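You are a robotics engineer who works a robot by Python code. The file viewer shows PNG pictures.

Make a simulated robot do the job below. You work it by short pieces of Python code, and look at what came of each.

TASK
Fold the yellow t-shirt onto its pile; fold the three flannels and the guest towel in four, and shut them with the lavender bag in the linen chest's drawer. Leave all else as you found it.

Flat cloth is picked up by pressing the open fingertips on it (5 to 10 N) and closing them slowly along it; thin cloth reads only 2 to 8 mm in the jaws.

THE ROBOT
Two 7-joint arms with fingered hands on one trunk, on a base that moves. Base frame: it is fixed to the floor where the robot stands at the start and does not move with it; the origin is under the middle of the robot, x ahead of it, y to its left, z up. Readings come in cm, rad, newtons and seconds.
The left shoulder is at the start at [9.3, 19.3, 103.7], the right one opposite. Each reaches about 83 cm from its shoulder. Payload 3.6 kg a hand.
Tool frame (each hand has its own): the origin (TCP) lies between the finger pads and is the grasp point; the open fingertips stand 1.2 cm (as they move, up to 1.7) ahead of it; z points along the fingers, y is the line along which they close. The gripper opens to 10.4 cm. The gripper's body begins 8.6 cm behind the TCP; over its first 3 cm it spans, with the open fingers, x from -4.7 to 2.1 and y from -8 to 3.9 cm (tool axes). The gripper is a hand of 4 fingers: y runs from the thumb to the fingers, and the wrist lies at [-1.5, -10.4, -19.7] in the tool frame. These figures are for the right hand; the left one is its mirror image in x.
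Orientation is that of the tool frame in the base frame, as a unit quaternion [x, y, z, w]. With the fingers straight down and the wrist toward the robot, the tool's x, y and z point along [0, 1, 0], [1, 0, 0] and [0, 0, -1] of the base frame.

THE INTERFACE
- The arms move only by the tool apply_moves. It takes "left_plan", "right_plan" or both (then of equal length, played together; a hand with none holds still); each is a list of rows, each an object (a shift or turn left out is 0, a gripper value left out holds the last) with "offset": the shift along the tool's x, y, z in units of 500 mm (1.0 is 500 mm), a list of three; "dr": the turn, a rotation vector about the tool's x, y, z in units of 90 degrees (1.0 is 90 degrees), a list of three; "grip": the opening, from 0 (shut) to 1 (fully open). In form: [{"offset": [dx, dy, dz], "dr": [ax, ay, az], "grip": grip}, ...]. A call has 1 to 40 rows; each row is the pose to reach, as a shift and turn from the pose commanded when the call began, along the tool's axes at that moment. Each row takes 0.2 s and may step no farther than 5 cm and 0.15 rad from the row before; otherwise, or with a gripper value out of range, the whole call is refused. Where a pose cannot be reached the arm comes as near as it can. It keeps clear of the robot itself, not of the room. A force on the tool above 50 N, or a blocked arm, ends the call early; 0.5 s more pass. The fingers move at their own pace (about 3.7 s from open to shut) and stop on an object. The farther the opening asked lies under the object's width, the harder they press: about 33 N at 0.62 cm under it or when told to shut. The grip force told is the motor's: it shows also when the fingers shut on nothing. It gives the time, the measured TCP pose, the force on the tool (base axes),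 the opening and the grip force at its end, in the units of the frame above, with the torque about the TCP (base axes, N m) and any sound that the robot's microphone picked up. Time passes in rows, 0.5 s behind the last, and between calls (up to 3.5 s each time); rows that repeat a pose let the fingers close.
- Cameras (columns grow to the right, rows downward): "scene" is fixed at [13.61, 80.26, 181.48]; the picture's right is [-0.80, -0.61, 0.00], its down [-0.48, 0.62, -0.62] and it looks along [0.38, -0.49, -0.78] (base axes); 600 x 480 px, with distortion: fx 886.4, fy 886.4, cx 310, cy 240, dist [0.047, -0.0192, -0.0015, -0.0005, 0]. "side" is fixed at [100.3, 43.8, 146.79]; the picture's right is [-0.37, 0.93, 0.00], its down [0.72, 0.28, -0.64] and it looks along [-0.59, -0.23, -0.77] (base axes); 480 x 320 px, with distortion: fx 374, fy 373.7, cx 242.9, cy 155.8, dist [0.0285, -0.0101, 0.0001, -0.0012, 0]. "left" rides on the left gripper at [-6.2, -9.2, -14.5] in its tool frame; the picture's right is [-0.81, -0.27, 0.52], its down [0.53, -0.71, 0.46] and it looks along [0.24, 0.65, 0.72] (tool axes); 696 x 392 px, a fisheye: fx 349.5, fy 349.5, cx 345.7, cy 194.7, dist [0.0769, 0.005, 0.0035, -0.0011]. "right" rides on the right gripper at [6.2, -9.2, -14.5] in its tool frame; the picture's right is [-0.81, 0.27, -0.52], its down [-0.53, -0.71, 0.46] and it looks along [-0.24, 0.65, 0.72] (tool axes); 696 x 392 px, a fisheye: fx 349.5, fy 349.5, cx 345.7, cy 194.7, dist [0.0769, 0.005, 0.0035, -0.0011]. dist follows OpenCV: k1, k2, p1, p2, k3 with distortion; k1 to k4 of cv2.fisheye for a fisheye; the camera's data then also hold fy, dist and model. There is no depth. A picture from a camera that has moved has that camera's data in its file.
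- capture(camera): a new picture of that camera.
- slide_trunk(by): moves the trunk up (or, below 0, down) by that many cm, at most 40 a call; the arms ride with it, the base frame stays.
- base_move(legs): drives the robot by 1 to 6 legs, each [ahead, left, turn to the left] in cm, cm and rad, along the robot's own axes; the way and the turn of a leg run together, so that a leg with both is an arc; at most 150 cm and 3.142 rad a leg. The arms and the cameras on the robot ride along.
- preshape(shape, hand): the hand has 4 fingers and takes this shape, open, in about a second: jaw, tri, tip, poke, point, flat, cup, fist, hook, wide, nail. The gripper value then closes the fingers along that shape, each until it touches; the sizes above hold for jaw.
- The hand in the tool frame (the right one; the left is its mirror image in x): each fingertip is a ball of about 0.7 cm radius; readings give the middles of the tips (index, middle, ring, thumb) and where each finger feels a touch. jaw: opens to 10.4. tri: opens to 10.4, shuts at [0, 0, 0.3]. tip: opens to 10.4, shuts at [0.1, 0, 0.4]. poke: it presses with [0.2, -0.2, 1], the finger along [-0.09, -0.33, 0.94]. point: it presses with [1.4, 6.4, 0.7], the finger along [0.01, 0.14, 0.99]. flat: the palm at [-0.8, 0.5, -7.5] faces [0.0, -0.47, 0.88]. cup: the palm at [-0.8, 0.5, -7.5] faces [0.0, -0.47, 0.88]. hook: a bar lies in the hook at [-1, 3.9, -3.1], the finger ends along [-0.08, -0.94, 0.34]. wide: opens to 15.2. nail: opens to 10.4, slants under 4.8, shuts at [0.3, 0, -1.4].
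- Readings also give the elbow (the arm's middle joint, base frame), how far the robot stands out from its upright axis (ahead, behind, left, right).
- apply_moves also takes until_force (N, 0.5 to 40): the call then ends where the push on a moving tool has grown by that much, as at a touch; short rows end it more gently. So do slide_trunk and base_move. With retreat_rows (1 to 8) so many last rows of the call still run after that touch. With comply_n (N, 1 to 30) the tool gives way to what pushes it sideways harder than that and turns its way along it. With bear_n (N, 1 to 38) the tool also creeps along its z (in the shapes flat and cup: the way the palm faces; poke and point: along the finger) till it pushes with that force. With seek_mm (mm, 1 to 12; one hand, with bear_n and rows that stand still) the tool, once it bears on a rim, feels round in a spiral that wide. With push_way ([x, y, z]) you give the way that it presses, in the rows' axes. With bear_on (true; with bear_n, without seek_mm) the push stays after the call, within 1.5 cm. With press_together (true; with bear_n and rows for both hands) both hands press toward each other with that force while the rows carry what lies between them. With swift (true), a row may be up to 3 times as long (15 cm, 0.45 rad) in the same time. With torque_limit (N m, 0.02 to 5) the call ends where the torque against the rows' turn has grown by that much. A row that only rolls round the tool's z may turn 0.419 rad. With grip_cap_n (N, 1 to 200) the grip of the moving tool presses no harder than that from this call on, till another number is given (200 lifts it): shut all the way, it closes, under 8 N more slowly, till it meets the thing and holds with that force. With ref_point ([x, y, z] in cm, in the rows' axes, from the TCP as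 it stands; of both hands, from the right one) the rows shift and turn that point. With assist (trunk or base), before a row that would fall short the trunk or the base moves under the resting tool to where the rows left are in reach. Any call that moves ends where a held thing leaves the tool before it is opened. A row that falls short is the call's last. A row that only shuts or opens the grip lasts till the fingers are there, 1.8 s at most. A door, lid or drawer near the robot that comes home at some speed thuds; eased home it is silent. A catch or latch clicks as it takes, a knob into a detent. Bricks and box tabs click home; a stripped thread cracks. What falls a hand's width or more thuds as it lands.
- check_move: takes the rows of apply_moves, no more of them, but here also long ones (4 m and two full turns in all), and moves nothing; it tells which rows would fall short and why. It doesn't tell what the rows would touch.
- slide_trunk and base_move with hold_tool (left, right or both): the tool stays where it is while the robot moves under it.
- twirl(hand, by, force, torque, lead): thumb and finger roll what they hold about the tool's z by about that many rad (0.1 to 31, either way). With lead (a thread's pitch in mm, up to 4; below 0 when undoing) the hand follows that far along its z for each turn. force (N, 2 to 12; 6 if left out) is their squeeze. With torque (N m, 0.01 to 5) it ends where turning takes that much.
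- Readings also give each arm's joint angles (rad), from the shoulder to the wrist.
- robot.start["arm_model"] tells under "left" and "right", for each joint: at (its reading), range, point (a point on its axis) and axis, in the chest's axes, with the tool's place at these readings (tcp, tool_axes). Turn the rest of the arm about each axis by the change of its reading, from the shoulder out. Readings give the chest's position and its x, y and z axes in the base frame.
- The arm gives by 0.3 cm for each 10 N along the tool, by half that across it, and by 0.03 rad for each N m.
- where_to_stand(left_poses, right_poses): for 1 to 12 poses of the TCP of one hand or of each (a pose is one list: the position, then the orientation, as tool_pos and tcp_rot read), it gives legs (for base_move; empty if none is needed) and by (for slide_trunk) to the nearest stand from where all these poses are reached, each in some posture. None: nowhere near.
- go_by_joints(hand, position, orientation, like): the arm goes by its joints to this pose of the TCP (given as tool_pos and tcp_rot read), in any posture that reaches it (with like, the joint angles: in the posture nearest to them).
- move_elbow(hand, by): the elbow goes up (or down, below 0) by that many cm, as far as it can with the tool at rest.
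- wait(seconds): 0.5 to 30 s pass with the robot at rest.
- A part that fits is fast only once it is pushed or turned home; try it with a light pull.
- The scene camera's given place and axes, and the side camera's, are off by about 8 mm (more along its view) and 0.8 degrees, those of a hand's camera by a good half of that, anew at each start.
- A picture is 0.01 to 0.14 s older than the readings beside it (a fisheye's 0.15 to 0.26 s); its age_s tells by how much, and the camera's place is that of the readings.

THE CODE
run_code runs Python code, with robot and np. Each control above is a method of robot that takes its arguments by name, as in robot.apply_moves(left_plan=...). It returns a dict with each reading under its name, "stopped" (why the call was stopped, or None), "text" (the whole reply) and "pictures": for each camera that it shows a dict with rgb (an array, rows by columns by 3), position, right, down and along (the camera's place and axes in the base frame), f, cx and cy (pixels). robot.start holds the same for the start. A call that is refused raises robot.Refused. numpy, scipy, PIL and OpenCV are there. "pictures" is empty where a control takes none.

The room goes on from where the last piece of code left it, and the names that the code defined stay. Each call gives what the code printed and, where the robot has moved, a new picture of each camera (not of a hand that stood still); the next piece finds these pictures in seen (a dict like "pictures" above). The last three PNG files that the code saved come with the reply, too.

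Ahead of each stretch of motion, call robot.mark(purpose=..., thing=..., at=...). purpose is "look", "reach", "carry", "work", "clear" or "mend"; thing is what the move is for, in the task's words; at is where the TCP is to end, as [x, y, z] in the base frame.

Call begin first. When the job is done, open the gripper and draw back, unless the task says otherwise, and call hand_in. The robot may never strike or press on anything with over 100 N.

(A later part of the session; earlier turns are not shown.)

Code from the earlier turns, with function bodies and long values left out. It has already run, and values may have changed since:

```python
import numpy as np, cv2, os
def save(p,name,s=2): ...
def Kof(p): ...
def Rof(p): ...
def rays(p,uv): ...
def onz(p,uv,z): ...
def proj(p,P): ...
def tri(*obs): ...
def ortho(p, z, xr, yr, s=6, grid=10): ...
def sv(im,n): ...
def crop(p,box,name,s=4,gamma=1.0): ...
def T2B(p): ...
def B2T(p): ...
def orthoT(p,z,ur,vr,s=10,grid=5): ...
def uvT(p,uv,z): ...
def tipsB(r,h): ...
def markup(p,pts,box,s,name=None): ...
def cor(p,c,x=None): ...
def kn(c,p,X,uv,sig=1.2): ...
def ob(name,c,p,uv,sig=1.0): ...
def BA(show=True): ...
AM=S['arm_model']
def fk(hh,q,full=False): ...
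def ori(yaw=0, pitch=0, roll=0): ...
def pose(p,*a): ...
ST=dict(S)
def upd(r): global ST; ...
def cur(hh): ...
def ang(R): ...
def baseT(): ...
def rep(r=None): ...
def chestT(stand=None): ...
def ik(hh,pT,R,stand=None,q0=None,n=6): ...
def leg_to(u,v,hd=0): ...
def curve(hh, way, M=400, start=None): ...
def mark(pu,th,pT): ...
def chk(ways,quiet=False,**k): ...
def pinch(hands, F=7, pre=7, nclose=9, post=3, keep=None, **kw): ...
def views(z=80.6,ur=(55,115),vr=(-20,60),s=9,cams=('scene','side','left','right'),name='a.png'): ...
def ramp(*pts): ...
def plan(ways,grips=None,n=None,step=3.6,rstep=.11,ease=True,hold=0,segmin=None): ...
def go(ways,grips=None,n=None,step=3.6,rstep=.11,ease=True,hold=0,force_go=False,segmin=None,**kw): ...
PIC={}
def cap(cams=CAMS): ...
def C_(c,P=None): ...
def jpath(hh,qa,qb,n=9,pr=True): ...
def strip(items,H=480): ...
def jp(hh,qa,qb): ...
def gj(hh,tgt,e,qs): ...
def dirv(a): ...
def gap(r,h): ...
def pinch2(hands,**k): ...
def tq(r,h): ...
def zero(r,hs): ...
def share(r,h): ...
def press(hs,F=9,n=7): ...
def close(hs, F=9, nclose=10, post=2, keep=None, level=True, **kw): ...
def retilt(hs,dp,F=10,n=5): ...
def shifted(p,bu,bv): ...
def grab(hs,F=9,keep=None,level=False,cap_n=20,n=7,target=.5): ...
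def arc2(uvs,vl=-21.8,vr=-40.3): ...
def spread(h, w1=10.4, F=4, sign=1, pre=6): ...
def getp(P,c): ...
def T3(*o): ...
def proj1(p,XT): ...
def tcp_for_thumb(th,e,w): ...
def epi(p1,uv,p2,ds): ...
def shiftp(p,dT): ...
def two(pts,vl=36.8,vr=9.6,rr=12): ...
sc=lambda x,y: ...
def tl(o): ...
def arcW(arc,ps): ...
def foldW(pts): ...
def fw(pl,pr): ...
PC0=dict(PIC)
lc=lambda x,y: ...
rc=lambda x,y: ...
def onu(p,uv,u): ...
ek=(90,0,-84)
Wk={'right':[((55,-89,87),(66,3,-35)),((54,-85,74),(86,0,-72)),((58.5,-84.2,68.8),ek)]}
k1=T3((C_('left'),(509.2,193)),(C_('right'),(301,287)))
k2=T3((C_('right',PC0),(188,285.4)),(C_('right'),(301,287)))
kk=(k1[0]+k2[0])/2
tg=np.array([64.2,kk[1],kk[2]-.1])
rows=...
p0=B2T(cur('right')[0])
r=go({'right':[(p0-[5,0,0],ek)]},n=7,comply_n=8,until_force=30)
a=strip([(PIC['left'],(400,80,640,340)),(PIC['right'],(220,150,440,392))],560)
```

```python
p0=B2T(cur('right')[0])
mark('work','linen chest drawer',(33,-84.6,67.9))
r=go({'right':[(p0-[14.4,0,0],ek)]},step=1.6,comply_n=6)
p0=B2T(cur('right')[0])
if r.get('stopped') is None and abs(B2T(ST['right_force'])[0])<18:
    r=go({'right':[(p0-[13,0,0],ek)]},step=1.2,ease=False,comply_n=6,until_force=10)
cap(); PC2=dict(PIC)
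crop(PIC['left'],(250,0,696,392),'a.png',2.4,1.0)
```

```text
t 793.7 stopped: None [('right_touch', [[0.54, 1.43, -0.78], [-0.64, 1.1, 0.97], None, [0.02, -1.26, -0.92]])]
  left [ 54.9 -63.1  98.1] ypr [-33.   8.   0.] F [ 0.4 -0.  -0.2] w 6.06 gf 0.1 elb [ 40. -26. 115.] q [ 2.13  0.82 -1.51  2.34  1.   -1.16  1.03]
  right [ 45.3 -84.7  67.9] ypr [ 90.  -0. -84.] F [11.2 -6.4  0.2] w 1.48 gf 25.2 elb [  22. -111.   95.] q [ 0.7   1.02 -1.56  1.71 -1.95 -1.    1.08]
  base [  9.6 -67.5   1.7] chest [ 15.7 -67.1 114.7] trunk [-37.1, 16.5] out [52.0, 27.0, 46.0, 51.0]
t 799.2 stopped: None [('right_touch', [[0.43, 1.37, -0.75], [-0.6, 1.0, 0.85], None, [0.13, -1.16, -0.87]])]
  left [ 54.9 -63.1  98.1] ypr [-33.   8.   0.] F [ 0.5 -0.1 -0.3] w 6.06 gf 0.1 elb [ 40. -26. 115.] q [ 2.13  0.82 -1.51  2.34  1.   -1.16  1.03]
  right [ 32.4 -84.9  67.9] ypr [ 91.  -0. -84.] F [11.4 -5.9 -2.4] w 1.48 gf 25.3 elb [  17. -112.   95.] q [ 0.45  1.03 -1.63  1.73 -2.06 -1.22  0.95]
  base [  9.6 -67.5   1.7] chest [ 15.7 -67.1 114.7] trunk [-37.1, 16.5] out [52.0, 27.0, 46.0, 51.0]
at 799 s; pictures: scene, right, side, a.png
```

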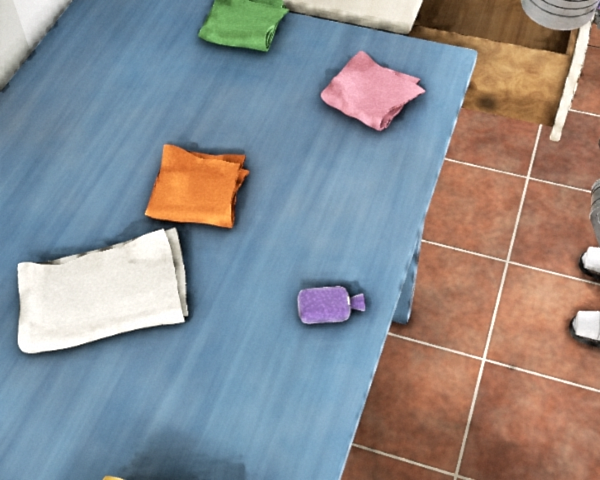

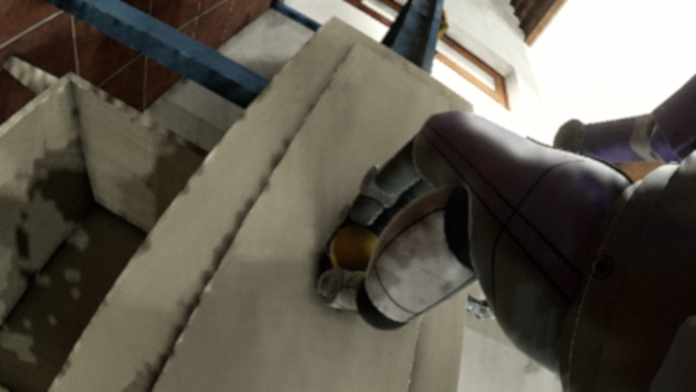

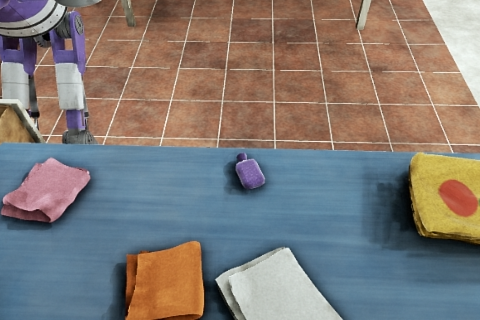

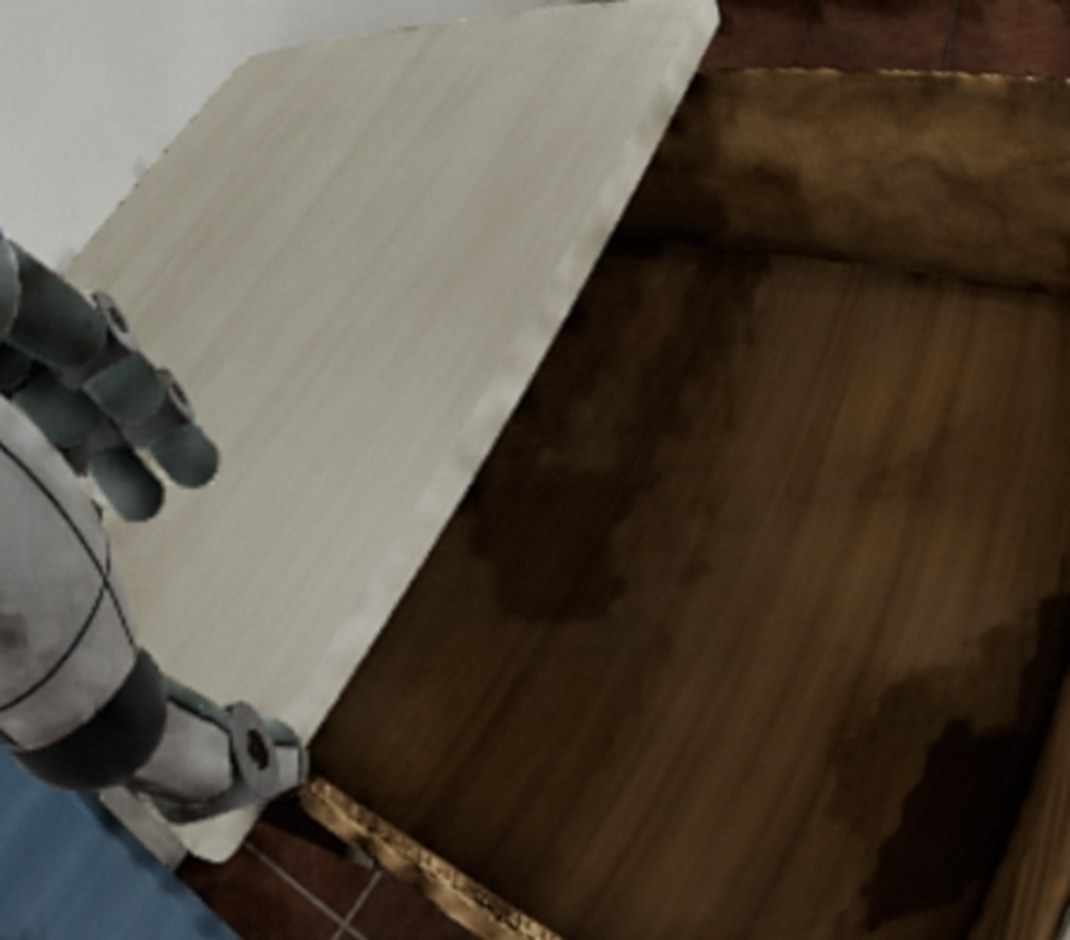

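```python
Lf,Cc=C_('left'),C_('scene')
lc=lambda x,y:(250+x/2.4,y/2.4)
def onv(p,uv,v):
    o=B2T(p['position']);d=B2T(rays(p,uv)[0]);return (o+d*(v-o[1])/d[1]).round(1)
for z in (73,74.5,76): print('z',z,'left wall top',uvT(Lf,lc(315,790),z),uvT(Lf,lc(530,935),z),'scene',uvT(Cc,(480,40),z),uvT(Cc,(565,55),z),'right wall top',uvT(Lf,lc(720,72),z),uvT(Lf,lc(1060,78),z))
for v in (-106,-108,-110): print('v',v,'floor at right wall',onv(Lf,lc(700,243),v),onv(Lf,lc(1060,292),v),'top',onv(Lf,lc(720,72),v))
for z in (60,61,62): print('front wall foot',uvT(Lf,lc(975,935),z),uvT(Lf,lc(1065,670),z))
print('front panel top-left', [uvT(Cc,(583,28),z).tolist() for z in (76,77,78)], onu(Cc,(554,139),33.6))
crop(PIC['scene'],(400,0,600,160),'a.png',5,1.0)
```

```text
z 73 left wall top [[ 66.  -59.4  73. ]] [[ 52.9 -59.6  73. ]] scene [[ 52.2 -63.3  73. ]] [[ 36.5 -63.9  73. ]] right wall top [[  66.5 -115.6   73. ]] [[  43.4 -116.2   73. ]]
z 74.5 left wall top [[ 65.1 -59.5  74.5]] [[ 52.5 -59.7  74.5]] scene [[ 52.  -61.5  74.5]] [[ 36.6 -62.1  74.5]] right wall top [[  65.5 -113.4   74.5]] [[  43.4 -114.    74.5]]
z 76 left wall top [[ 64.1 -59.6  76. ]] [[ 52.  -59.8  76. ]] scene [[ 51.8 -59.6  76. ]] [[ 36.6 -60.2  76. ]] right wall top [[  64.5 -111.2   76. ]] [[  43.3 -111.8   76. ]]
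v -106 floor at right wall [  66.8 -106.    64.5] [  41.9 -106.    64.8] top [  62.1 -106.    79.6]
v -108 floor at right wall [  67.9 -108.    62.5] [  41.9 -108.    62.7] top [  63.  -108.    78.2]
v -110 floor at right wall [  69.  -110.    60.4] [  41.9 -110.    60.6] top [  63.9 -110.    76.9]
front wall foot [[ 36.2 -69.9  60. ]] [[ 36.6 -84.5  60. ]]
front wall foot [[ 36.3 -69.7  61. ]] [[ 36.8 -84.   61. ]]
front wall foot [[ 36.5 -69.6  62. ]] [[ 36.9 -83.6  62. ]]
front panel top-left [[[34.7, -68.6, 76.0]], [[34.7, -67.3, 77.0]], [[34.7, -66.0, 78.0]]] [ 33.6 -76.6  39.6]
at 799 s; pictures: a.png
```

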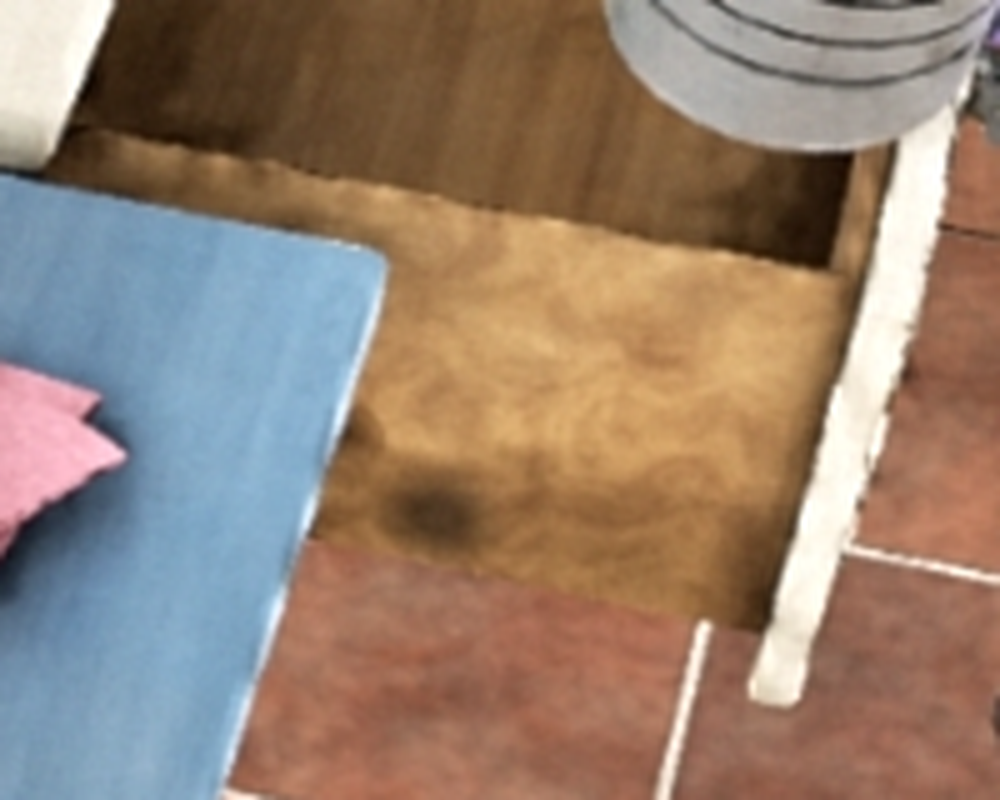

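```python
Wo={'right':[((33,-84.8,67.9),ek),((29,-84.8,68.5),ek),((29,-85,82),(88,0,-68)),((42,-84,92),(78,0,-30)),((56,-72,95),(72,0,0))]}
print(chk(Wo,segmin=[7,2,1,1,1]))
qg=np.array([1.7,.9,-1.4,1.7,1.9,-1.0,-1.0])
T_={'pink':((66,-35.5,82.3),(70,0,0)),'green':((92.5,-45,82.3),(90,0,0)),'LB':((59,-69,63.5),(90,0,-8)),'LF':((45,-69,63.5),(90,0,6)),'M':((52,-85,63.5),(90,0,0)),'R':((54,-100,63.5),(0,0,0)),'R2':((54,-100,90),(0,0,0)),'LFup':((45,-69,88),(90,0,0))}
for st in ((32,-30,0),(20,-36,0),(14,-52,0),(12,-66,0)):
    print(st)
    for k,(pp,ee) in T_.items():
        er,q,el=ik('right',pp,ori(*ee),st,qg,1);print('   ',k,er,q,el)
```

```text
27 rows: ['right hand would fall short: row 15, 16, 17, 18, 19, 20, 21, 22, 23, 24, 25, 26, 27 (row 15: joint 4 at its end (1 is at the shoulder); short by 1.1 cm and 0.052 rad; another posture of the arm reaches the last pose; with assist the robot looks for a place from which the rows are in reach)']
False
(32, -30, 0)
    pink 0.0 [ 1.45  1.   -1.35  2.42  0.98 -0.97  0.19] [ 56. -74. 102.]
    green 0.0 [ 1.82  0.58 -1.42  0.98  2.01 -1.23 -1.33] [ 67. -64. 106.]
    LB 0.0 [ 1.    1.46 -1.51  1.57  2.6  -0.65 -2.45] [ 43. -80. 108.]
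    LF 0.0 [ 1.16  1.57 -1.93  1.7   2.61 -0.62 -2.46] [ 41. -80. 111.]
    M 0.0 [ 0.93  1.35 -1.54  0.84  2.78 -1.22 -2.75] [ 44. -79. 105.]
    R 0.35 [ 0.67  1.13 -1.71  0.19  0.75  1.03  1.21] [ 42. -76.  98.]
    R2 0.0 [ 1.98  2.07 -1.69  1.21  2.28 -1.01 -1.1 ] [ 28. -78. 115.]
    LFup 0.0 [ 1.65  2.34 -1.66  2.23  2.26 -1.23 -1.99] [ 22. -73. 122.]
(20, -36, 0)
    pink 0.0 [ 1.8   0.68 -1.59  1.93  1.24 -0.82  0.07] [ 53. -72. 106.]
    green 4.61 [ 1.88  0.09 -1.16  0.19  1.79 -1.24 -1.61] [ 59. -55. 108.]
    LB 0.0 [ 1.13  1.2  -1.32  1.43  2.2  -0.76 -1.97] [ 36. -83. 102.]
    LF 0.0 [ 0.64  1.36 -1.01  1.68  2.08 -0.79 -1.81] [ 31. -85. 105.]
    M 0.0 [ 1.03  1.21 -1.23  0.89  2.38 -1.23 -2.36] [ 35. -83. 102.]
    R 0.0 [ 1.29  1.29 -2.05  0.78  0.65  0.6   1.15] [ 35. -84. 105.]
    R2 0.0 [ 1.78  1.92 -1.53  1.43  2.14 -0.79 -0.73] [ 20. -85. 116.]
    LFup 0.0 [ 1.76  1.95 -1.55  2.25  2.17 -1.14 -1.52] [ 20. -85. 117.]
(14, -52, 0)
    pink 0.0 [ 1.83  0.13 -1.57  1.36  1.3  -0.83  0.03] [ 52. -72. 105.]
    green 10.0 [ 1.87 -0.14 -1.13  0.19  1.69 -0.92 -1.44] [ 52. -64. 108.]
    LB 0.0 [ 1.33  0.9  -1.48  1.51  1.79 -0.62 -1.39] [ 38. -94.  99.]
    LF 0.0 [ 1.29  1.07 -1.62  1.82  1.71 -0.61 -1.15] [ 34. -97. 101.]
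    M 0.0 [ 1.18  1.16 -1.35  1.37  2.15 -0.9  -1.85] [ 32. -98. 102.]
    R 0.0 [ 1.41  1.39 -1.89  1.48  2.46  0.12 -0.84] [  28. -101.  108.]
    R2 0.0 [ 1.6   1.9  -1.34  1.99  1.51 -0.64  0.17] [  16. -101.  118.]
    LFup 0.0 [ 1.7   1.45 -1.4   2.42  1.79 -0.94 -0.75] [  28. -102.  112.]
(12, -66, 0)
    pink 1.0 [ 1.83 -0.39 -1.57  0.65  1.47 -0.77 -0.22] [ 47. -70. 106.]
    green 14.67 [ 1.87 -0.31 -1.47  0.19  1.98 -0.67 -1.32] [ 48. -73. 107.]
    LB 0.0 [ 1.42  0.58 -1.56  1.44  1.46 -0.59 -0.93] [  41. -100.   96.]
    LF 0.0 [ 1.28  0.71 -1.57  1.78  1.3  -0.67 -0.62] [  37. -103.   95.]
    M 0.0 [ 1.28  0.97 -1.44  1.57  1.82 -0.72 -1.36] [  34. -109.   99.]
    R 0.0 [ 0.81  1.23 -1.1   1.8   0.15 -0.55  1.29] [  25. -114.  102.]
    R2 0.0 [ 1.78  1.69 -1.43  2.33  1.01 -0.93  0.84] [  19. -116.  114.]
    LFup 0.0 [ 1.78  0.91 -1.46  2.38  1.41 -0.98 -0.14] [  40. -108.  107.]
at 799 s; pictures: scene, side
```

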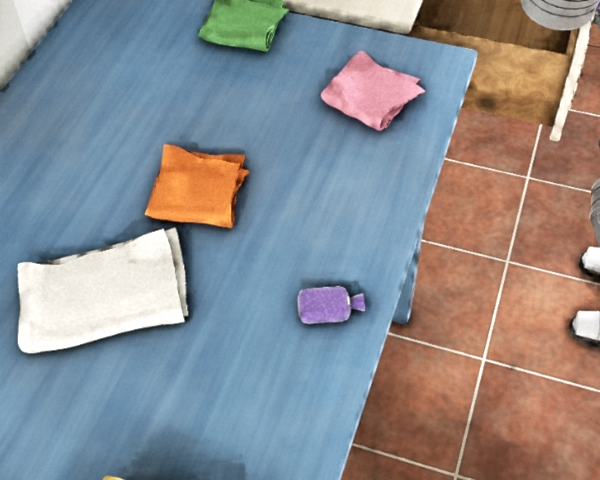

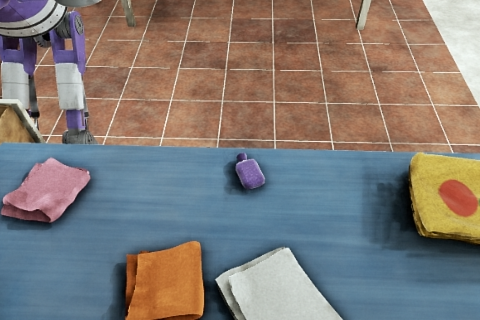

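```python
print(baseT())
cap(['scene','side','left','right'])
strip([(PIC['scene'],(0,0,600,480)),(PIC['side'],(0,0,480,320))],480)
```

```text
[  9.64658455 -67.5403132    1.6837764 ]
at 799 s; pictures: none, as the robot has not moved
```

```python
from PIL import Image
Image.fromarray(PIC['scene']['rgb']).resize((1200,960),Image.LANCZOS).save('a.png')
Image.fromarray(PIC['side']['rgb']).resize((1200,800),Image.LANCZOS).save('b.png')
Image.fromarray(np.vstack([PIC['left']['rgb'],PIC['right']['rgb']])).resize((1044,1176),Image.LANCZOS).save('c.png')
rep()
```

```text
  left [ 54.9 -63.1  98.1] ypr [-33.   8.   0.] F [ 0.5 -0.1 -0.3] w 6.06 gf 0.1 elb [ 40. -26. 115.] q [ 2.13  0.82 -1.51  2.34  1.   -1.16  1.03]
  right [ 32.4 -84.9  67.9] ypr [ 91.  -0. -84.] F [11.4 -5.9 -2.4] w 1.48 gf 25.3 elb [  17. -112.   95.] q [ 0.45  1.03 -1.63  1.73 -2.06 -1.22  0.95]
  base [  9.6 -67.5   1.7] chest [ 15.7 -67.1 114.7] trunk [-37.1, 16.5] out [52.0, 27.0, 46.0, 51.0]
at 799 s; pictures: a.png, b.png, c.png
```

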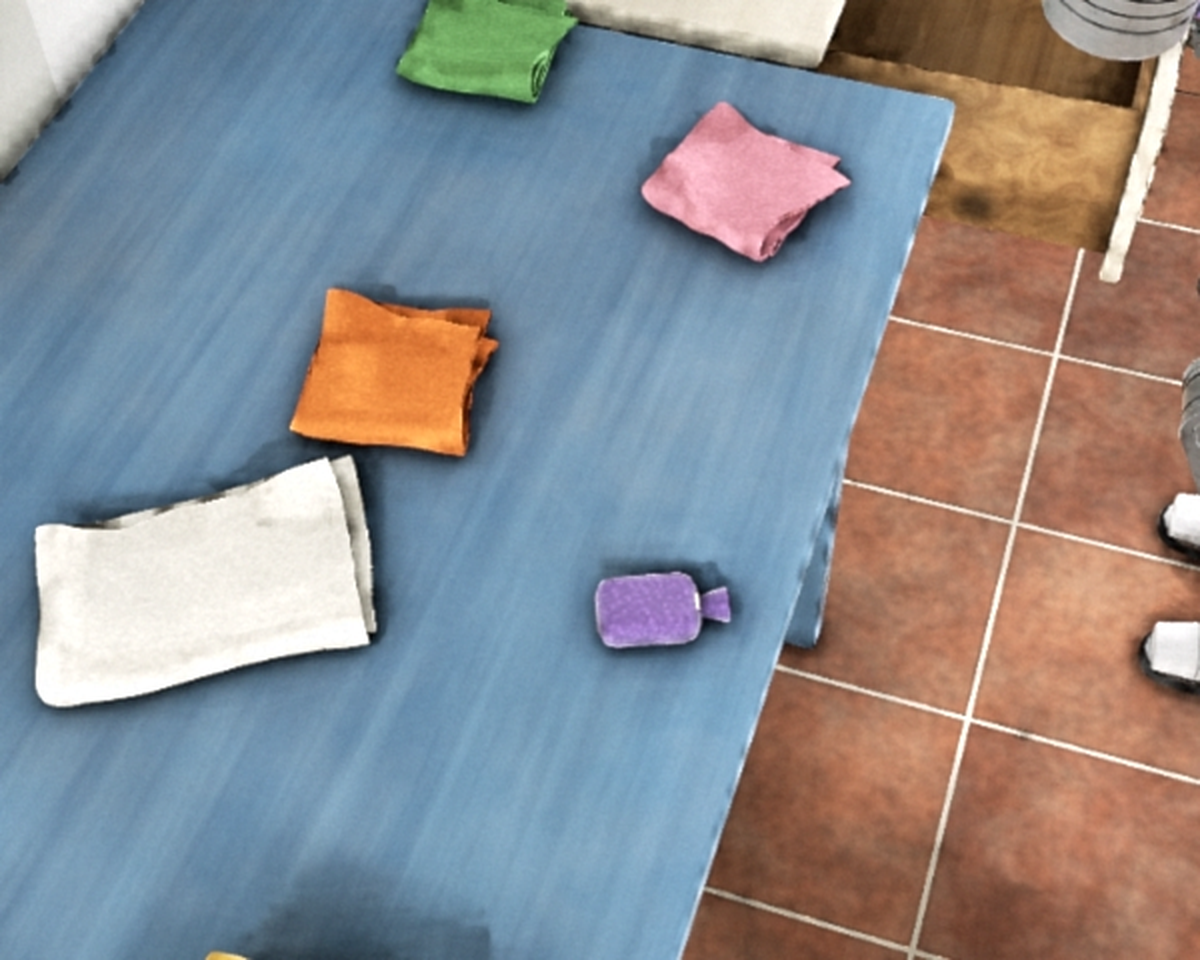

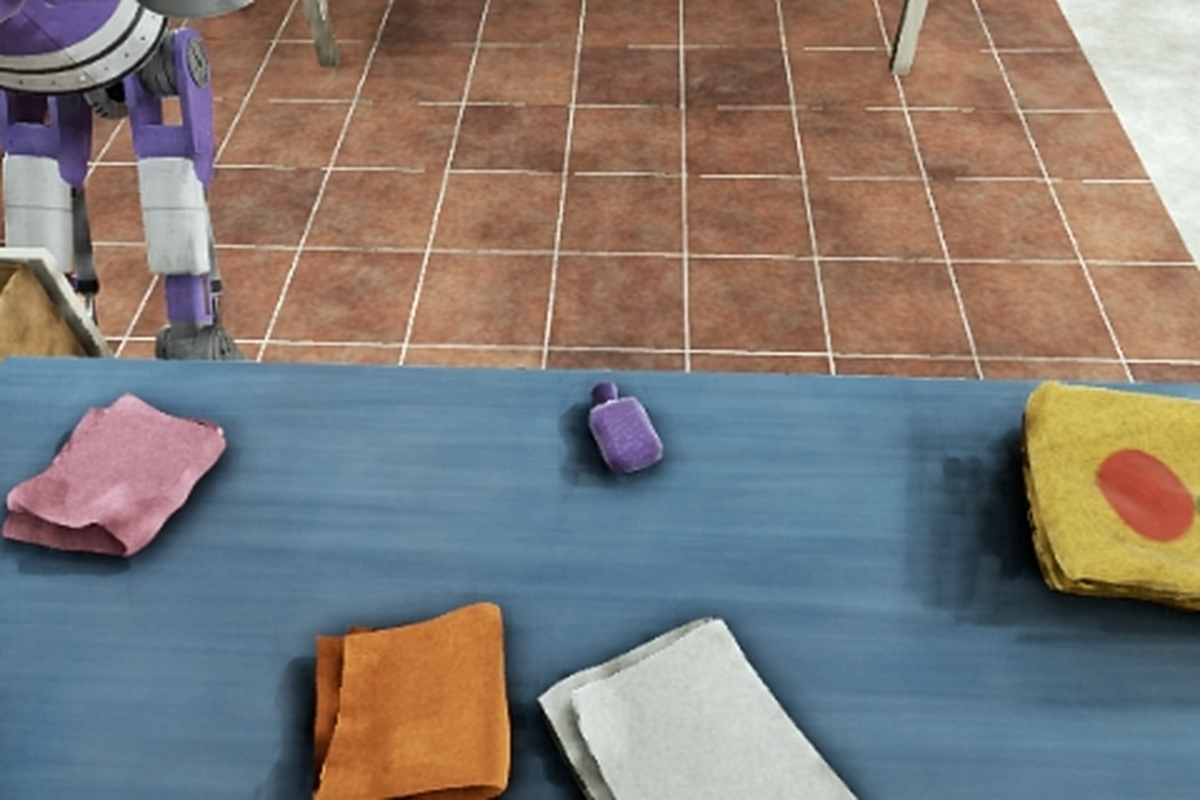

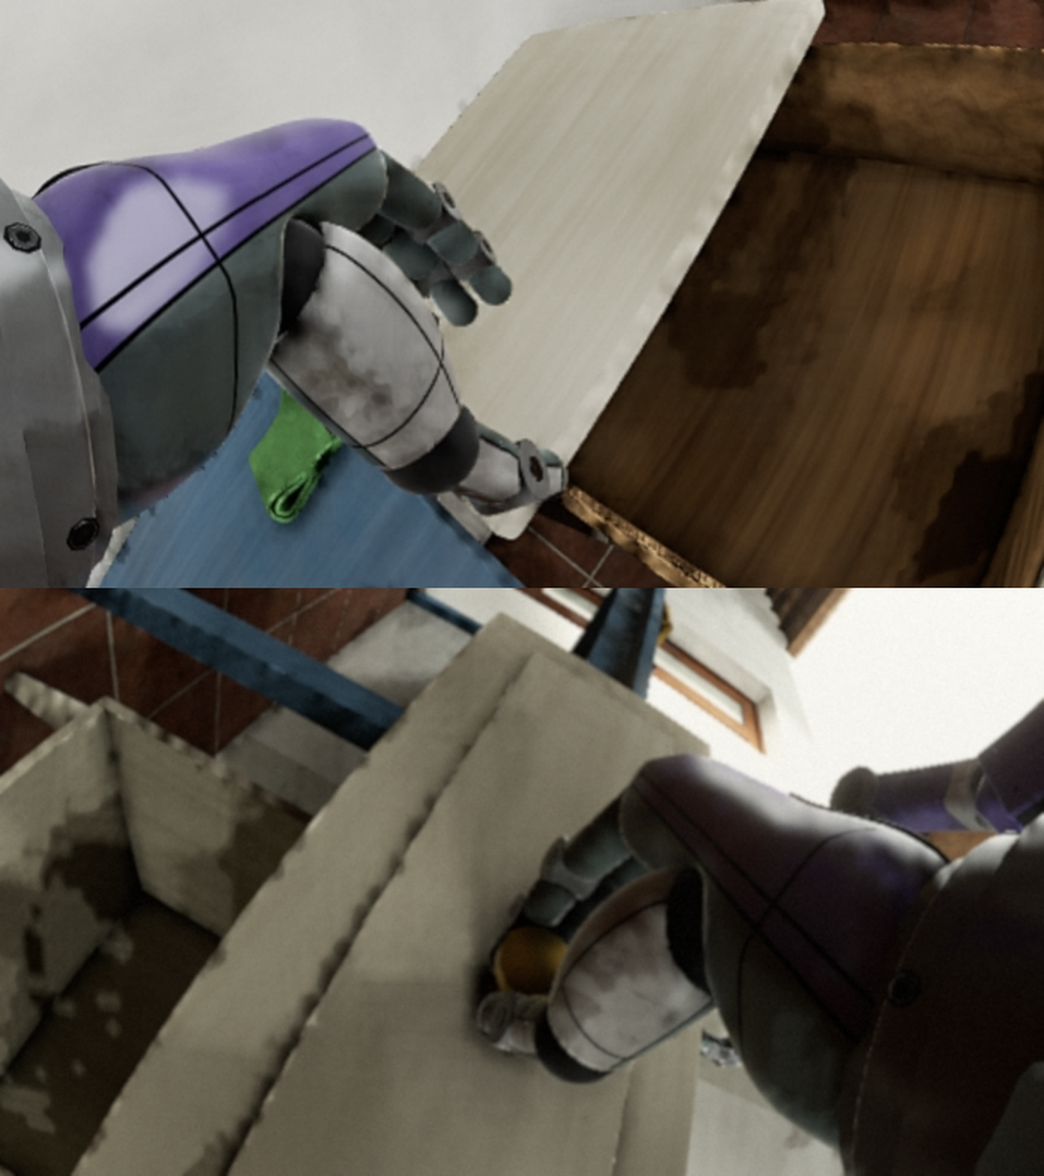

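```python
mark('clear','linen chest\'s drawer',(28.2,-84.9,68))
r=go({'right':[((32.3,-84.9,67.9),(91,0,-84)),((28.2,-84.9,68.3),(91,0,-82))]},grips={'right':ramp((0,2.6),(1,5.2),(2,6))},segmin=[6,3],ease=False)
cap(['right','left'])
sv(np.vstack([PIC['left']['rgb'],PIC['right']['rgb']]).astype(np.uint8),'a.png')
q=np.array(ST['right_joint angles'])
for st in [(14,-52,0),(14,-50,5)]:
    qq=q.copy()
    for p,e in [((28.2,-84.9,68.3),(91,0,-82)),((27.5,-86,76),(90,0,-68)),((29,-86,84),(88,0,-52)),((37,-83,90),(84,0,-32)),((47,-72,93),(80,0,-15)),((57,-55,93),(75,0,-4)),((66,-35.5,90),(70,0,0)),((66,-35.5,81),(70,0,0))]:
        er,qq,el=ik('right',p,ori(*e),st,qq,1);print(st,p,er,qq,el)
print(AM['right']['range'])
```

```text
t 802.8 stopped: None []
  left [ 54.8 -63.   98.2] ypr [-33.   8.   0.] F [ 0.7 -0.1 -0.1] w 6.06 gf 0.1 elb [ 40. -26. 115.] q [ 2.13  0.82 -1.51  2.34  1.   -1.16  1.03]
  right [ 27.5 -84.6  68.5] ypr [ 91.   0. -82.] F [ 0.3 -0.2  0.1] w 5.95 gf 0.0 elb [  15. -112.   96.] q [ 0.36  1.04 -1.66  1.75 -2.09 -1.27  0.92]
  base [  9.6 -67.5   1.7] chest [ 15.6 -67.1 114.7] trunk [-37.0, 16.6] out [52.0, 27.0, 46.0, 51.0]
(14, -52, 0) (28.2, -84.9, 68.3) 0.0 [ 0.33  1.19 -1.71  1.4  -2.2  -1.6   1.28] [ 19. -99. 100.]
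(14, -52, 0) (27.5, -86, 76) 0.0 [ 0.3   1.57 -1.74  1.87 -2.19 -1.4   1.32] [  21. -102.  111.]
(14, -52, 0) (29, -86, 84) 0.0 [ 0.21  2.01 -1.66  2.26 -2.18 -1.21  1.53] [  25. -100.  124.]
(14, -52, 0) (37, -83, 90) 1.06 [ 0.05  2.56 -1.21  2.5  -2.03 -1.05  2.14] [ 34. -90. 135.]
(14, -52, 0) (47, -72, 93) 2.54 [ 0.19  2.56 -0.38  2.5  -1.92 -0.41  2.99] [ 33. -89. 137.]
(14, -52, 0) (57, -55, 93) 0.3 [-0.35  2.56  0.7   2.16 -1.23  0.28  2.99] [ 44. -87. 129.]
(14, -52, 0) (66, -35.5, 90) 10.82 [-1.14  2.56  1.47  1.81 -1.54  0.49  2.99] [ 49. -86. 111.]
(14, -52, 0) (66, -35.5, 81) 12.49 [-1.14  2.56  1.27  1.79 -1.58  0.31  2.99] [ 49. -86. 110.]
(14, -50, 5) (28.2, -84.9, 68.3) 0.0 [ 0.24  1.14 -1.71  1.29 -2.13 -1.74  1.3 ] [ 21. -96.  99.]
(14, -50, 5) (27.5, -86, 76) 0.0 [ 0.2   1.52 -1.76  1.76 -2.14 -1.57  1.32] [ 24. -99. 110.]
(14, -50, 5) (29, -86, 84) 0.0 [ 0.11  1.95 -1.72  2.16 -2.15 -1.4   1.51] [ 29. -98. 122.]
(14, -50, 5) (37, -83, 90) 0.0 [ 0.01  2.52 -1.39  2.48 -2.03 -1.17  2.06] [ 37. -88. 134.]
(14, -50, 5) (47, -72, 93) 2.45 [ 0.29  2.56 -0.67  2.5  -2.05 -0.52  2.99] [ 33. -86. 137.]
(14, -50, 5) (57, -55, 93) 0.0 [-0.19  2.47  0.48  2.25 -1.19  0.2   2.93] [ 44. -85. 131.]
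(14, -50, 5) (66, -35.5, 90) 6.51 [-1.14  2.56  1.51  1.73 -1.52  0.63  2.99] [ 52. -81. 111.]
(14, -50, 5) (66, -35.5, 81) 7.85 [-1.14  2.56  1.27  1.71 -1.54  0.39  2.99] [ 52. -81. 110.]
[[-1.15192, 2.96706], [-0.40143, 2.56563], [-2.56563, 2.56563], [0.03491, 2.51327], [-2.86234, 2.86234], [-2.00713, 2.00713], [-3.00197, 3.00197]]
at 803 s; pictures: scene, right, side, a.png
```

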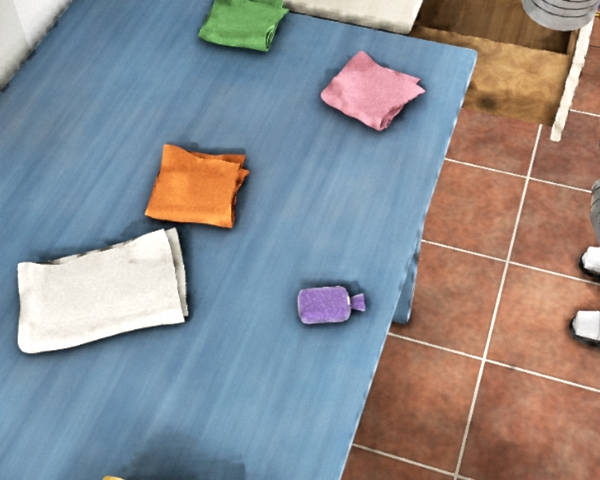

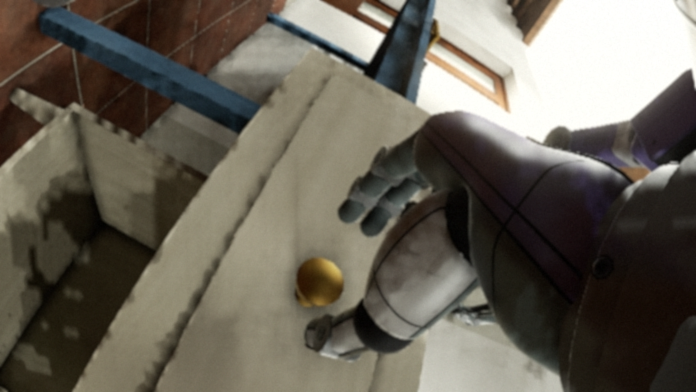

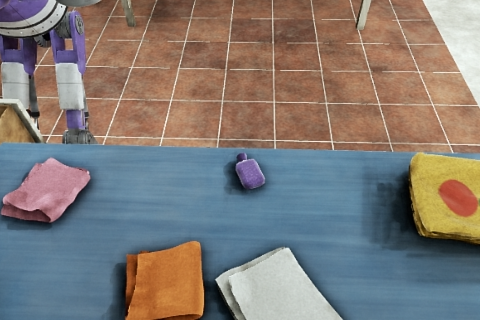

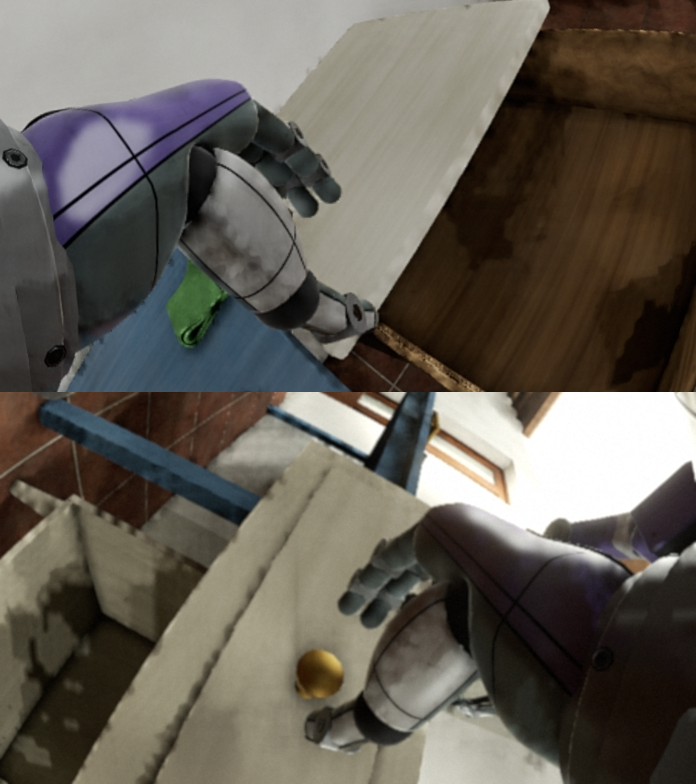

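```python
mark('reach','pink flannel',(66,-35.5,84))
r=robot.base_move(legs=[leg_to(14,-51,0)],hold_tool='right');rep(r)
W1=[((27.5,-86,77),(90,0,-76)),((30,-88,86),(88,0,-68)),((43,-88,91),(78,2,-48)),((54,-78,93),(66,3,-25)),((61,-58,93),(66,0,-8)),((66,-35.5,90),(70,0,0))]
chk({'right':W1})
chk({'right':W1[:4]})
chk({'right':W1[:3]})
```

```text
t 806.9 stopped: None []
  left [ 59.1 -48.2  98.2] ypr [-35.   8.   0.] F [ 0.5 -0.1 -0.1] w 6.06 gf 0.1 elb [ 45. -11. 115.] q [ 2.13  0.82 -1.51  2.34  1.   -1.16  1.03]
  right [ 27.4 -84.9  68.5] ypr [ 91.   0. -82.] F [ 0.3 -0.1  0. ] w 5.98 gf 0.1 elb [ 18. -98. 100.] q [ 0.3   1.19 -1.69  1.38 -2.22 -1.62  1.31]
  base [ 14.  -51.2  -0. ] chest [ 19.9 -51.  114.7] trunk [-37.0, 16.6] out [52.0, 27.0, 46.0, 56.0]
28 rows: ['right hand would fall short: row 19, 24, 25, 26, 27, 28 (row 19: joint 2 at its end (1 is at the shoulder); short by 2.0 cm and 0.017 rad; the last pose is in reach with the trunk moved by -5.0 cm; with assist the robot looks for a place from which the rows are in reach)']
16 rows: ['every row is in reach']
11 rows: ['every row is in reach']
at 807 s; pictures: scene, right, left, side
```

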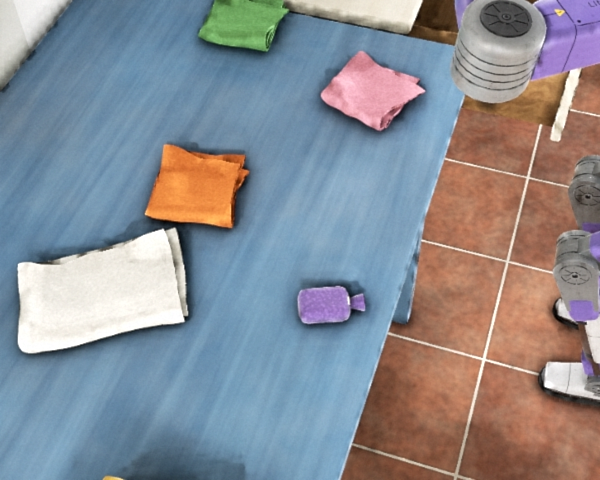

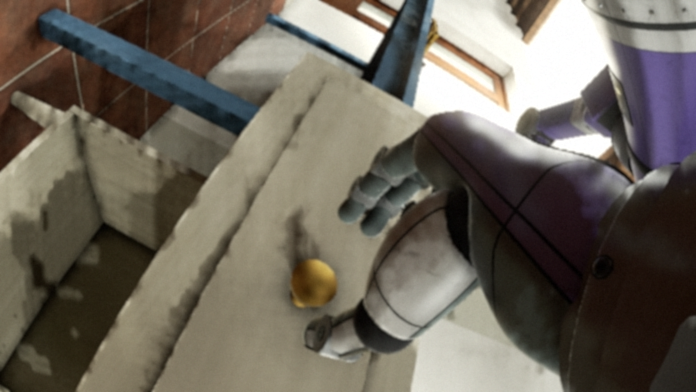

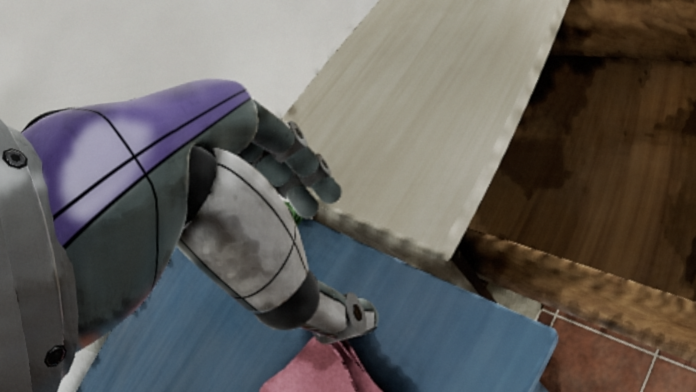

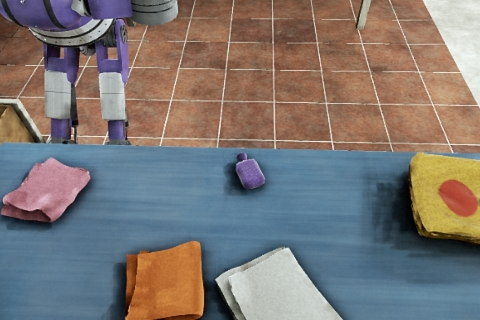

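```python
WR=[((27.5,-86,77),(90,0,-76)),((31,-88,86),(87,0,-66)),((46,-86,92),(74,2,-44))]
WL=[((57,-36,99),(-34,8,0)),((54,-22,99),(-33,8,0)),((52,-9,99),(-32,8,0))]
r=go({'right':WR,'left':WL},grips={'right':7.4})
q=np.array(ST['right_joint angles'])
for tgt,e in [((64,-38,92),(70,0,0)),((60,-50,95),(66,0,0))]:
  for q0 in ([1.8,0.9,-1.4,1.7,1.9,-1.0,-1.0],[1.8,0.9,-1.4,1.7,-1.24,1.0,2.14],[1.5,1.3,-1.4,1.7,-1.24,1.0,2.14]):
    er,qq,el=ik('right',tgt,ori(*e),None,np.array(q0),1);print(tgt,er,qq,el,jp('right',q,qq))
```

```text
t 810.1 stopped: None []
  left [52.  -8.9 99. ] ypr [-32.   8.  -0.] F [ 0.5 -0.3 -0.1] w 6.06 gf 0.0 elb [ 13.  -2. 113.] q [ 2.2   1.95 -1.53  2.02  2.   -1.02 -0.58]
  right [ 46.  -85.9  92.1] ypr [ 74.   2. -44.] F [ 0.2 -0.4 -0.2] w 7.49 gf 0.1 elb [ 27. -92. 136.] q [ 0.33  2.46 -1.1   2.46 -1.77 -0.88  2.15]
  base [ 14.  -51.1  -0. ] chest [ 19.9 -50.9 114.7] trunk [-37.0, 16.6] out [45.0, 27.0, 59.0, 51.0]
(64, -38, 92) 0.0 [ 2.05  0.27 -1.57  1.61  1.43 -0.92  0.15] [ 52. -76. 112.] (24.1, 15.9)
(64, -38, 92) 0.0 [ 2.6   0.06 -2.29  1.61 -0.87  0.31  2.99] [ 50. -70. 127.] (14.3, 12.6)
(64, -38, 92) 0.0 [ 2.6   0.06 -2.29  1.61 -0.87  0.31  2.99] [ 50. -70. 127.] (14.3, 12.6)
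(60, -50, 95) 0.0 [ 1.95  0.66 -1.36  2.02  1.39 -1.09  0.21] [ 48. -87. 110.] (18.9, 9.0)
(60, -50, 95) 0.0 [ 2.86  0.35 -2.48  2.02 -0.89  0.2   2.99] [ 45. -79. 133.] (9.1, 7.1)
(60, -50, 95) 0.0 [ 1.26  0.14 -0.45  2.02 -2.25  1.9   2.99] [ 44. -73.  92.] (13.9, 12.5)
at 810 s; pictures: scene, right, left, side
```

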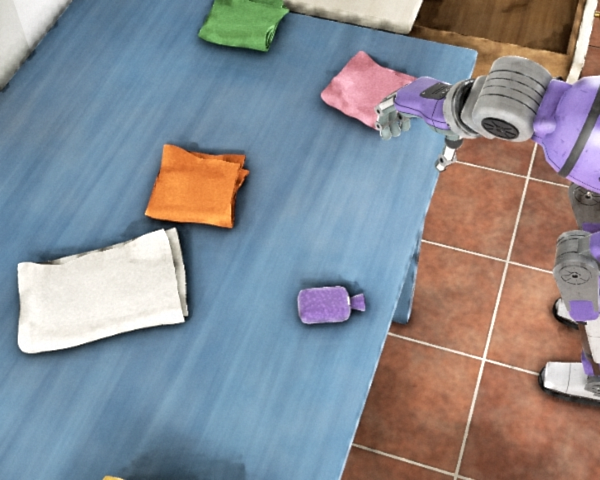

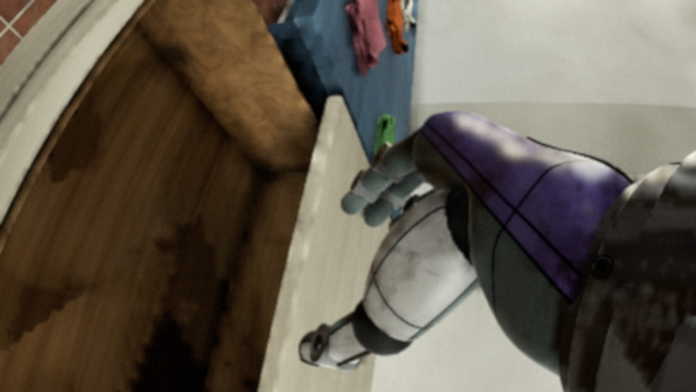

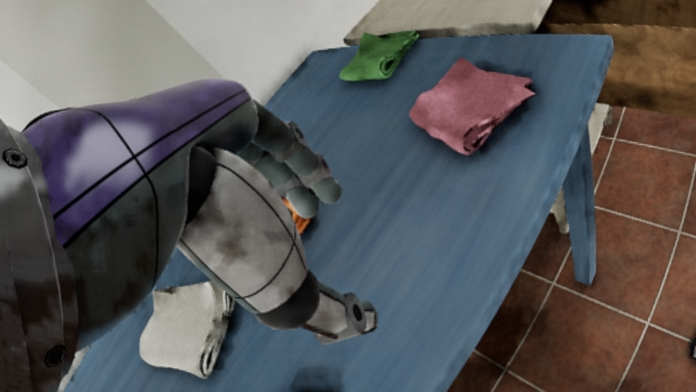

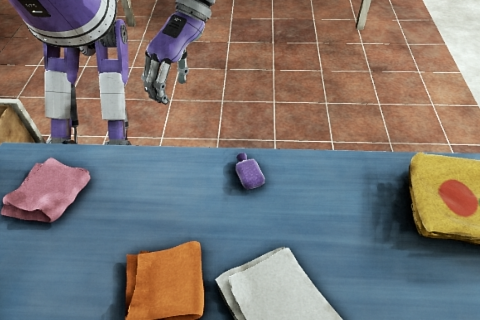

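```python
q=np.array(ST['right_joint angles'])
c,C=chestT()
def pathT(hh,qa,qb,n=17):
    out=[]
    for t in np.linspace(0,1,n):
        p,R,pts=fk(hh,qa+(qb-qa)*t,True);out.append(B2T(c+C@p))
    return np.array(out)
res=[]
for tgt in [(60,-50,95),(58,-60,95),(55,-70,95),(60,-50,100),(58,-60,100),(55,-70,100),(52,-80,97),(60,-45,92),(56,-60,91)]:
  for e in [(66,0,0),(45,0,0),(60,15,-15),(60,0,-25)]:
    for q0 in ([1.8,0.9,-1.4,1.7,1.9,-1.0,-1.0],[2.2,0.9,-1.8,2.0,1.0,-0.8,0.3],[2.5,1.0,-2.0,2.0,0.5,-0.6,0.8]):
        er,qq,el=ik('right',tgt,ori(*e),None,np.array(q0),1)
        if er>.1: continue
        d=jp('right',q,qq);P=pathT('right',q,qq)
        res.append((d[1],d[0],tgt,e,qq,el,P[:,2].min().round(1)))
res.sort(key=lambda x:x[0])
for x in res[:25]: print(x)
```

```text
(0.0, 13.5, (58, -60, 100), (60, 15, -15), array([ 1.8 ,  1.15, -1.13,  2.46,  1.12, -0.95,  0.3 ]), array([ 37., -98., 110.]), np.float64(92.0))
(0.0, 15.2, (58, -60, 100), (60, 0, -25), array([ 1.99,  0.93, -1.24,  2.45,  1.08, -1.34,  0.33]), array([ 42., -94., 112.]), np.float64(92.0))
(0.0, 13.8, (58, -60, 100), (60, 0, -25), array([ 2.42,  0.95, -1.71,  2.45,  1.11, -1.1 ,  0.47]), array([ 41., -94., 120.]), np.float64(92.0))
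(0.0, 17.8, (55, -70, 100), (45, 0, 0), array([ 2.01,  1.37, -1.23,  2.34,  1.6 , -1.13,  0.21]), array([  31., -100.,  114.]), np.float64(92.0))
(0.0, 18.0, (52, -80, 97), (60, 0, -25), array([ 1.94,  1.84, -1.35,  2.5 ,  1.53, -0.82, -0.48]), array([  16., -101.,  115.]), np.float64(92.0))
(0.0, 19.4, (52, -80, 97), (60, 0, -25), array([ 2.29,  1.83, -1.65,  2.5 ,  1.51, -0.92, -0.49]), array([  16., -101.,  113.]), np.float64(92.0))
(0.0, 20.1, (52, -80, 97), (60, 0, -25), array([ 2.44,  1.84, -1.78,  2.5 ,  1.5 , -0.96, -0.5 ]), array([  17., -101.,  111.]), np.float64(92.0))
(0.1, 14.5, (55, -70, 100), (60, 15, -15), array([ 1.92,  1.6 , -1.29,  2.47,  1.54, -0.69, -0.18]), array([  24., -101.,  114.]), np.float64(91.9))
(0.7, 17.5, (60, -50, 100), (60, 0, -25), array([ 2.07,  0.55, -1.36,  2.25,  0.97, -1.43,  0.5 ]), array([ 50., -84., 113.]), np.float64(91.3))
(0.8, 12.7, (58, -60, 100), (60, 0, -25), array([ 2.72,  0.89, -2.04,  2.45,  1.1 , -0.92,  0.58]), array([ 40., -93., 125.]), np.float64(91.2))
(0.9, 15.2, (55, -70, 100), (60, 15, -15), array([ 2.32,  1.6 , -1.68,  2.47,  1.54, -0.71, -0.18]), array([  24., -101.,  114.]), np.float64(91.2))
(1.0, 15.7, (60, -50, 100), (60, 15, -15), array([ 1.91,  0.75, -1.28,  2.33,  0.9 , -1.12,  0.55]), array([ 46., -89., 110.]), np.float64(91.0))
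(1.0, 12.0, (58, -60, 100), (60, 15, -15), array([ 2.3 ,  1.18, -1.69,  2.46,  1.1 , -0.76,  0.42]), array([ 36., -98., 116.]), np.float64(91.1))
(1.1, 16.4, (58, -60, 100), (45, 0, 0), array([ 2.02,  0.98, -1.25,  2.27,  1.38, -1.23,  0.53]), array([ 41., -95., 113.]), np.float64(90.9))
(1.4, 17.3, (55, -70, 100), (45, 0, 0), array([ 2.38,  1.38, -1.64,  2.34,  1.63, -1.05,  0.21]), array([  30., -100.,  116.]), np.float64(90.6))
(1.4, 21.7, (52, -80, 97), (45, 0, 0), array([ 1.9 ,  1.72, -1.28,  2.28,  1.81, -1.  , -0.26]), array([  20., -101.,  115.]), np.float64(90.7))
(1.6, 14.9, (60, -50, 100), (60, 15, -15), array([ 2.22,  0.78, -1.61,  2.33,  0.9 , -0.93,  0.72]), array([ 46., -90., 116.]), np.float64(90.4))
(1.7, 16.8, (60, -50, 100), (60, 0, -25), array([ 2.38,  0.56, -1.68,  2.25,  1.05, -1.18,  0.66]), array([ 49., -84., 121.]), np.float64(90.4))
(1.7, 15.5, (55, -70, 100), (60, 15, -15), array([ 2.57,  1.6 , -1.93,  2.47,  1.54, -0.71, -0.18]), array([  24., -101.,  114.]), np.float64(90.4))
(1.8, 13.3, (58, -60, 95), (60, 0, -25), array([ 1.9 ,  0.95, -1.37,  2.46,  0.9 , -1.26,  0.37]), array([ 42., -94., 110.]), np.float64(90.3))
(2.2, 11.1, (58, -60, 100), (60, 15, -15), array([ 2.67,  1.13, -2.1 ,  2.46,  1.04, -0.61,  0.55]), array([ 36., -97., 121.]), np.float64(89.8))
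(2.2, 22.9, (52, -80, 97), (45, 0, 0), array([ 2.34,  1.72, -1.67,  2.28,  1.78, -1.06, -0.24]), array([  20., -101.,  113.]), np.float64(89.9))
(2.3, 12.3, (58, -60, 95), (60, 0, -25), array([ 2.27,  0.95, -1.77,  2.46,  0.89, -1.08,  0.53]), array([ 42., -94., 117.]), np.float64(89.7))
(2.3, 16.0, (60, -50, 100), (60, 0, -25), array([ 2.57,  0.53, -1.87,  2.25,  1.07, -1.03,  0.76]), array([ 47., -84., 126.]), np.float64(89.8))
(2.4, 13.7, (60, -50, 100), (60, 15, -15), array([ 2.54,  0.73, -1.95,  2.33,  0.83, -0.73,  0.95]), array([ 45., -89., 123.]), np.float64(89.7))
at 810 s; pictures: none, as the robot has not moved
```

```python
r=gj('right',(60,-50,100),(60,15,-15),[1.91,0.75,-1.28,2.33,0.9,-1.12,0.55])
cap()
views(82,(52,80),(-50,-22),22)
crop(PIC['left'],(380,30,560,180),'b.png',6,.8)
```

```text
0.0 [ 1.91  0.75 -1.28  2.33  0.9  -1.12  0.55] [ 46. -89. 110.] (15.7, 1.0)
t 813.8 stopped: None []
  left [52. -9. 99.] ypr [-32.   8.   0.] F [ 0.5 -0.2  0. ] w 6.06 gf 0.1 elb [ 13.  -2. 113.] q [ 2.2   1.94 -1.52  2.02  1.99 -1.02 -0.57]
  right [ 60. -50. 100.] ypr [ 60.  15. -15.] F [ 0.3 -0.4 -0.2] w 7.49 gf 0.2 elb [ 46. -89. 110.] q [ 1.9   0.74 -1.26  2.33  0.9  -1.12  0.55]
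  base [ 14.  -51.1  -0. ] chest [ 19.9 -50.9 114.7] trunk [-37.0, 16.6] out [52.0, 27.0, 59.0, 45.0]
at 814 s; pictures: scene, right, side, a.png, b.png
```

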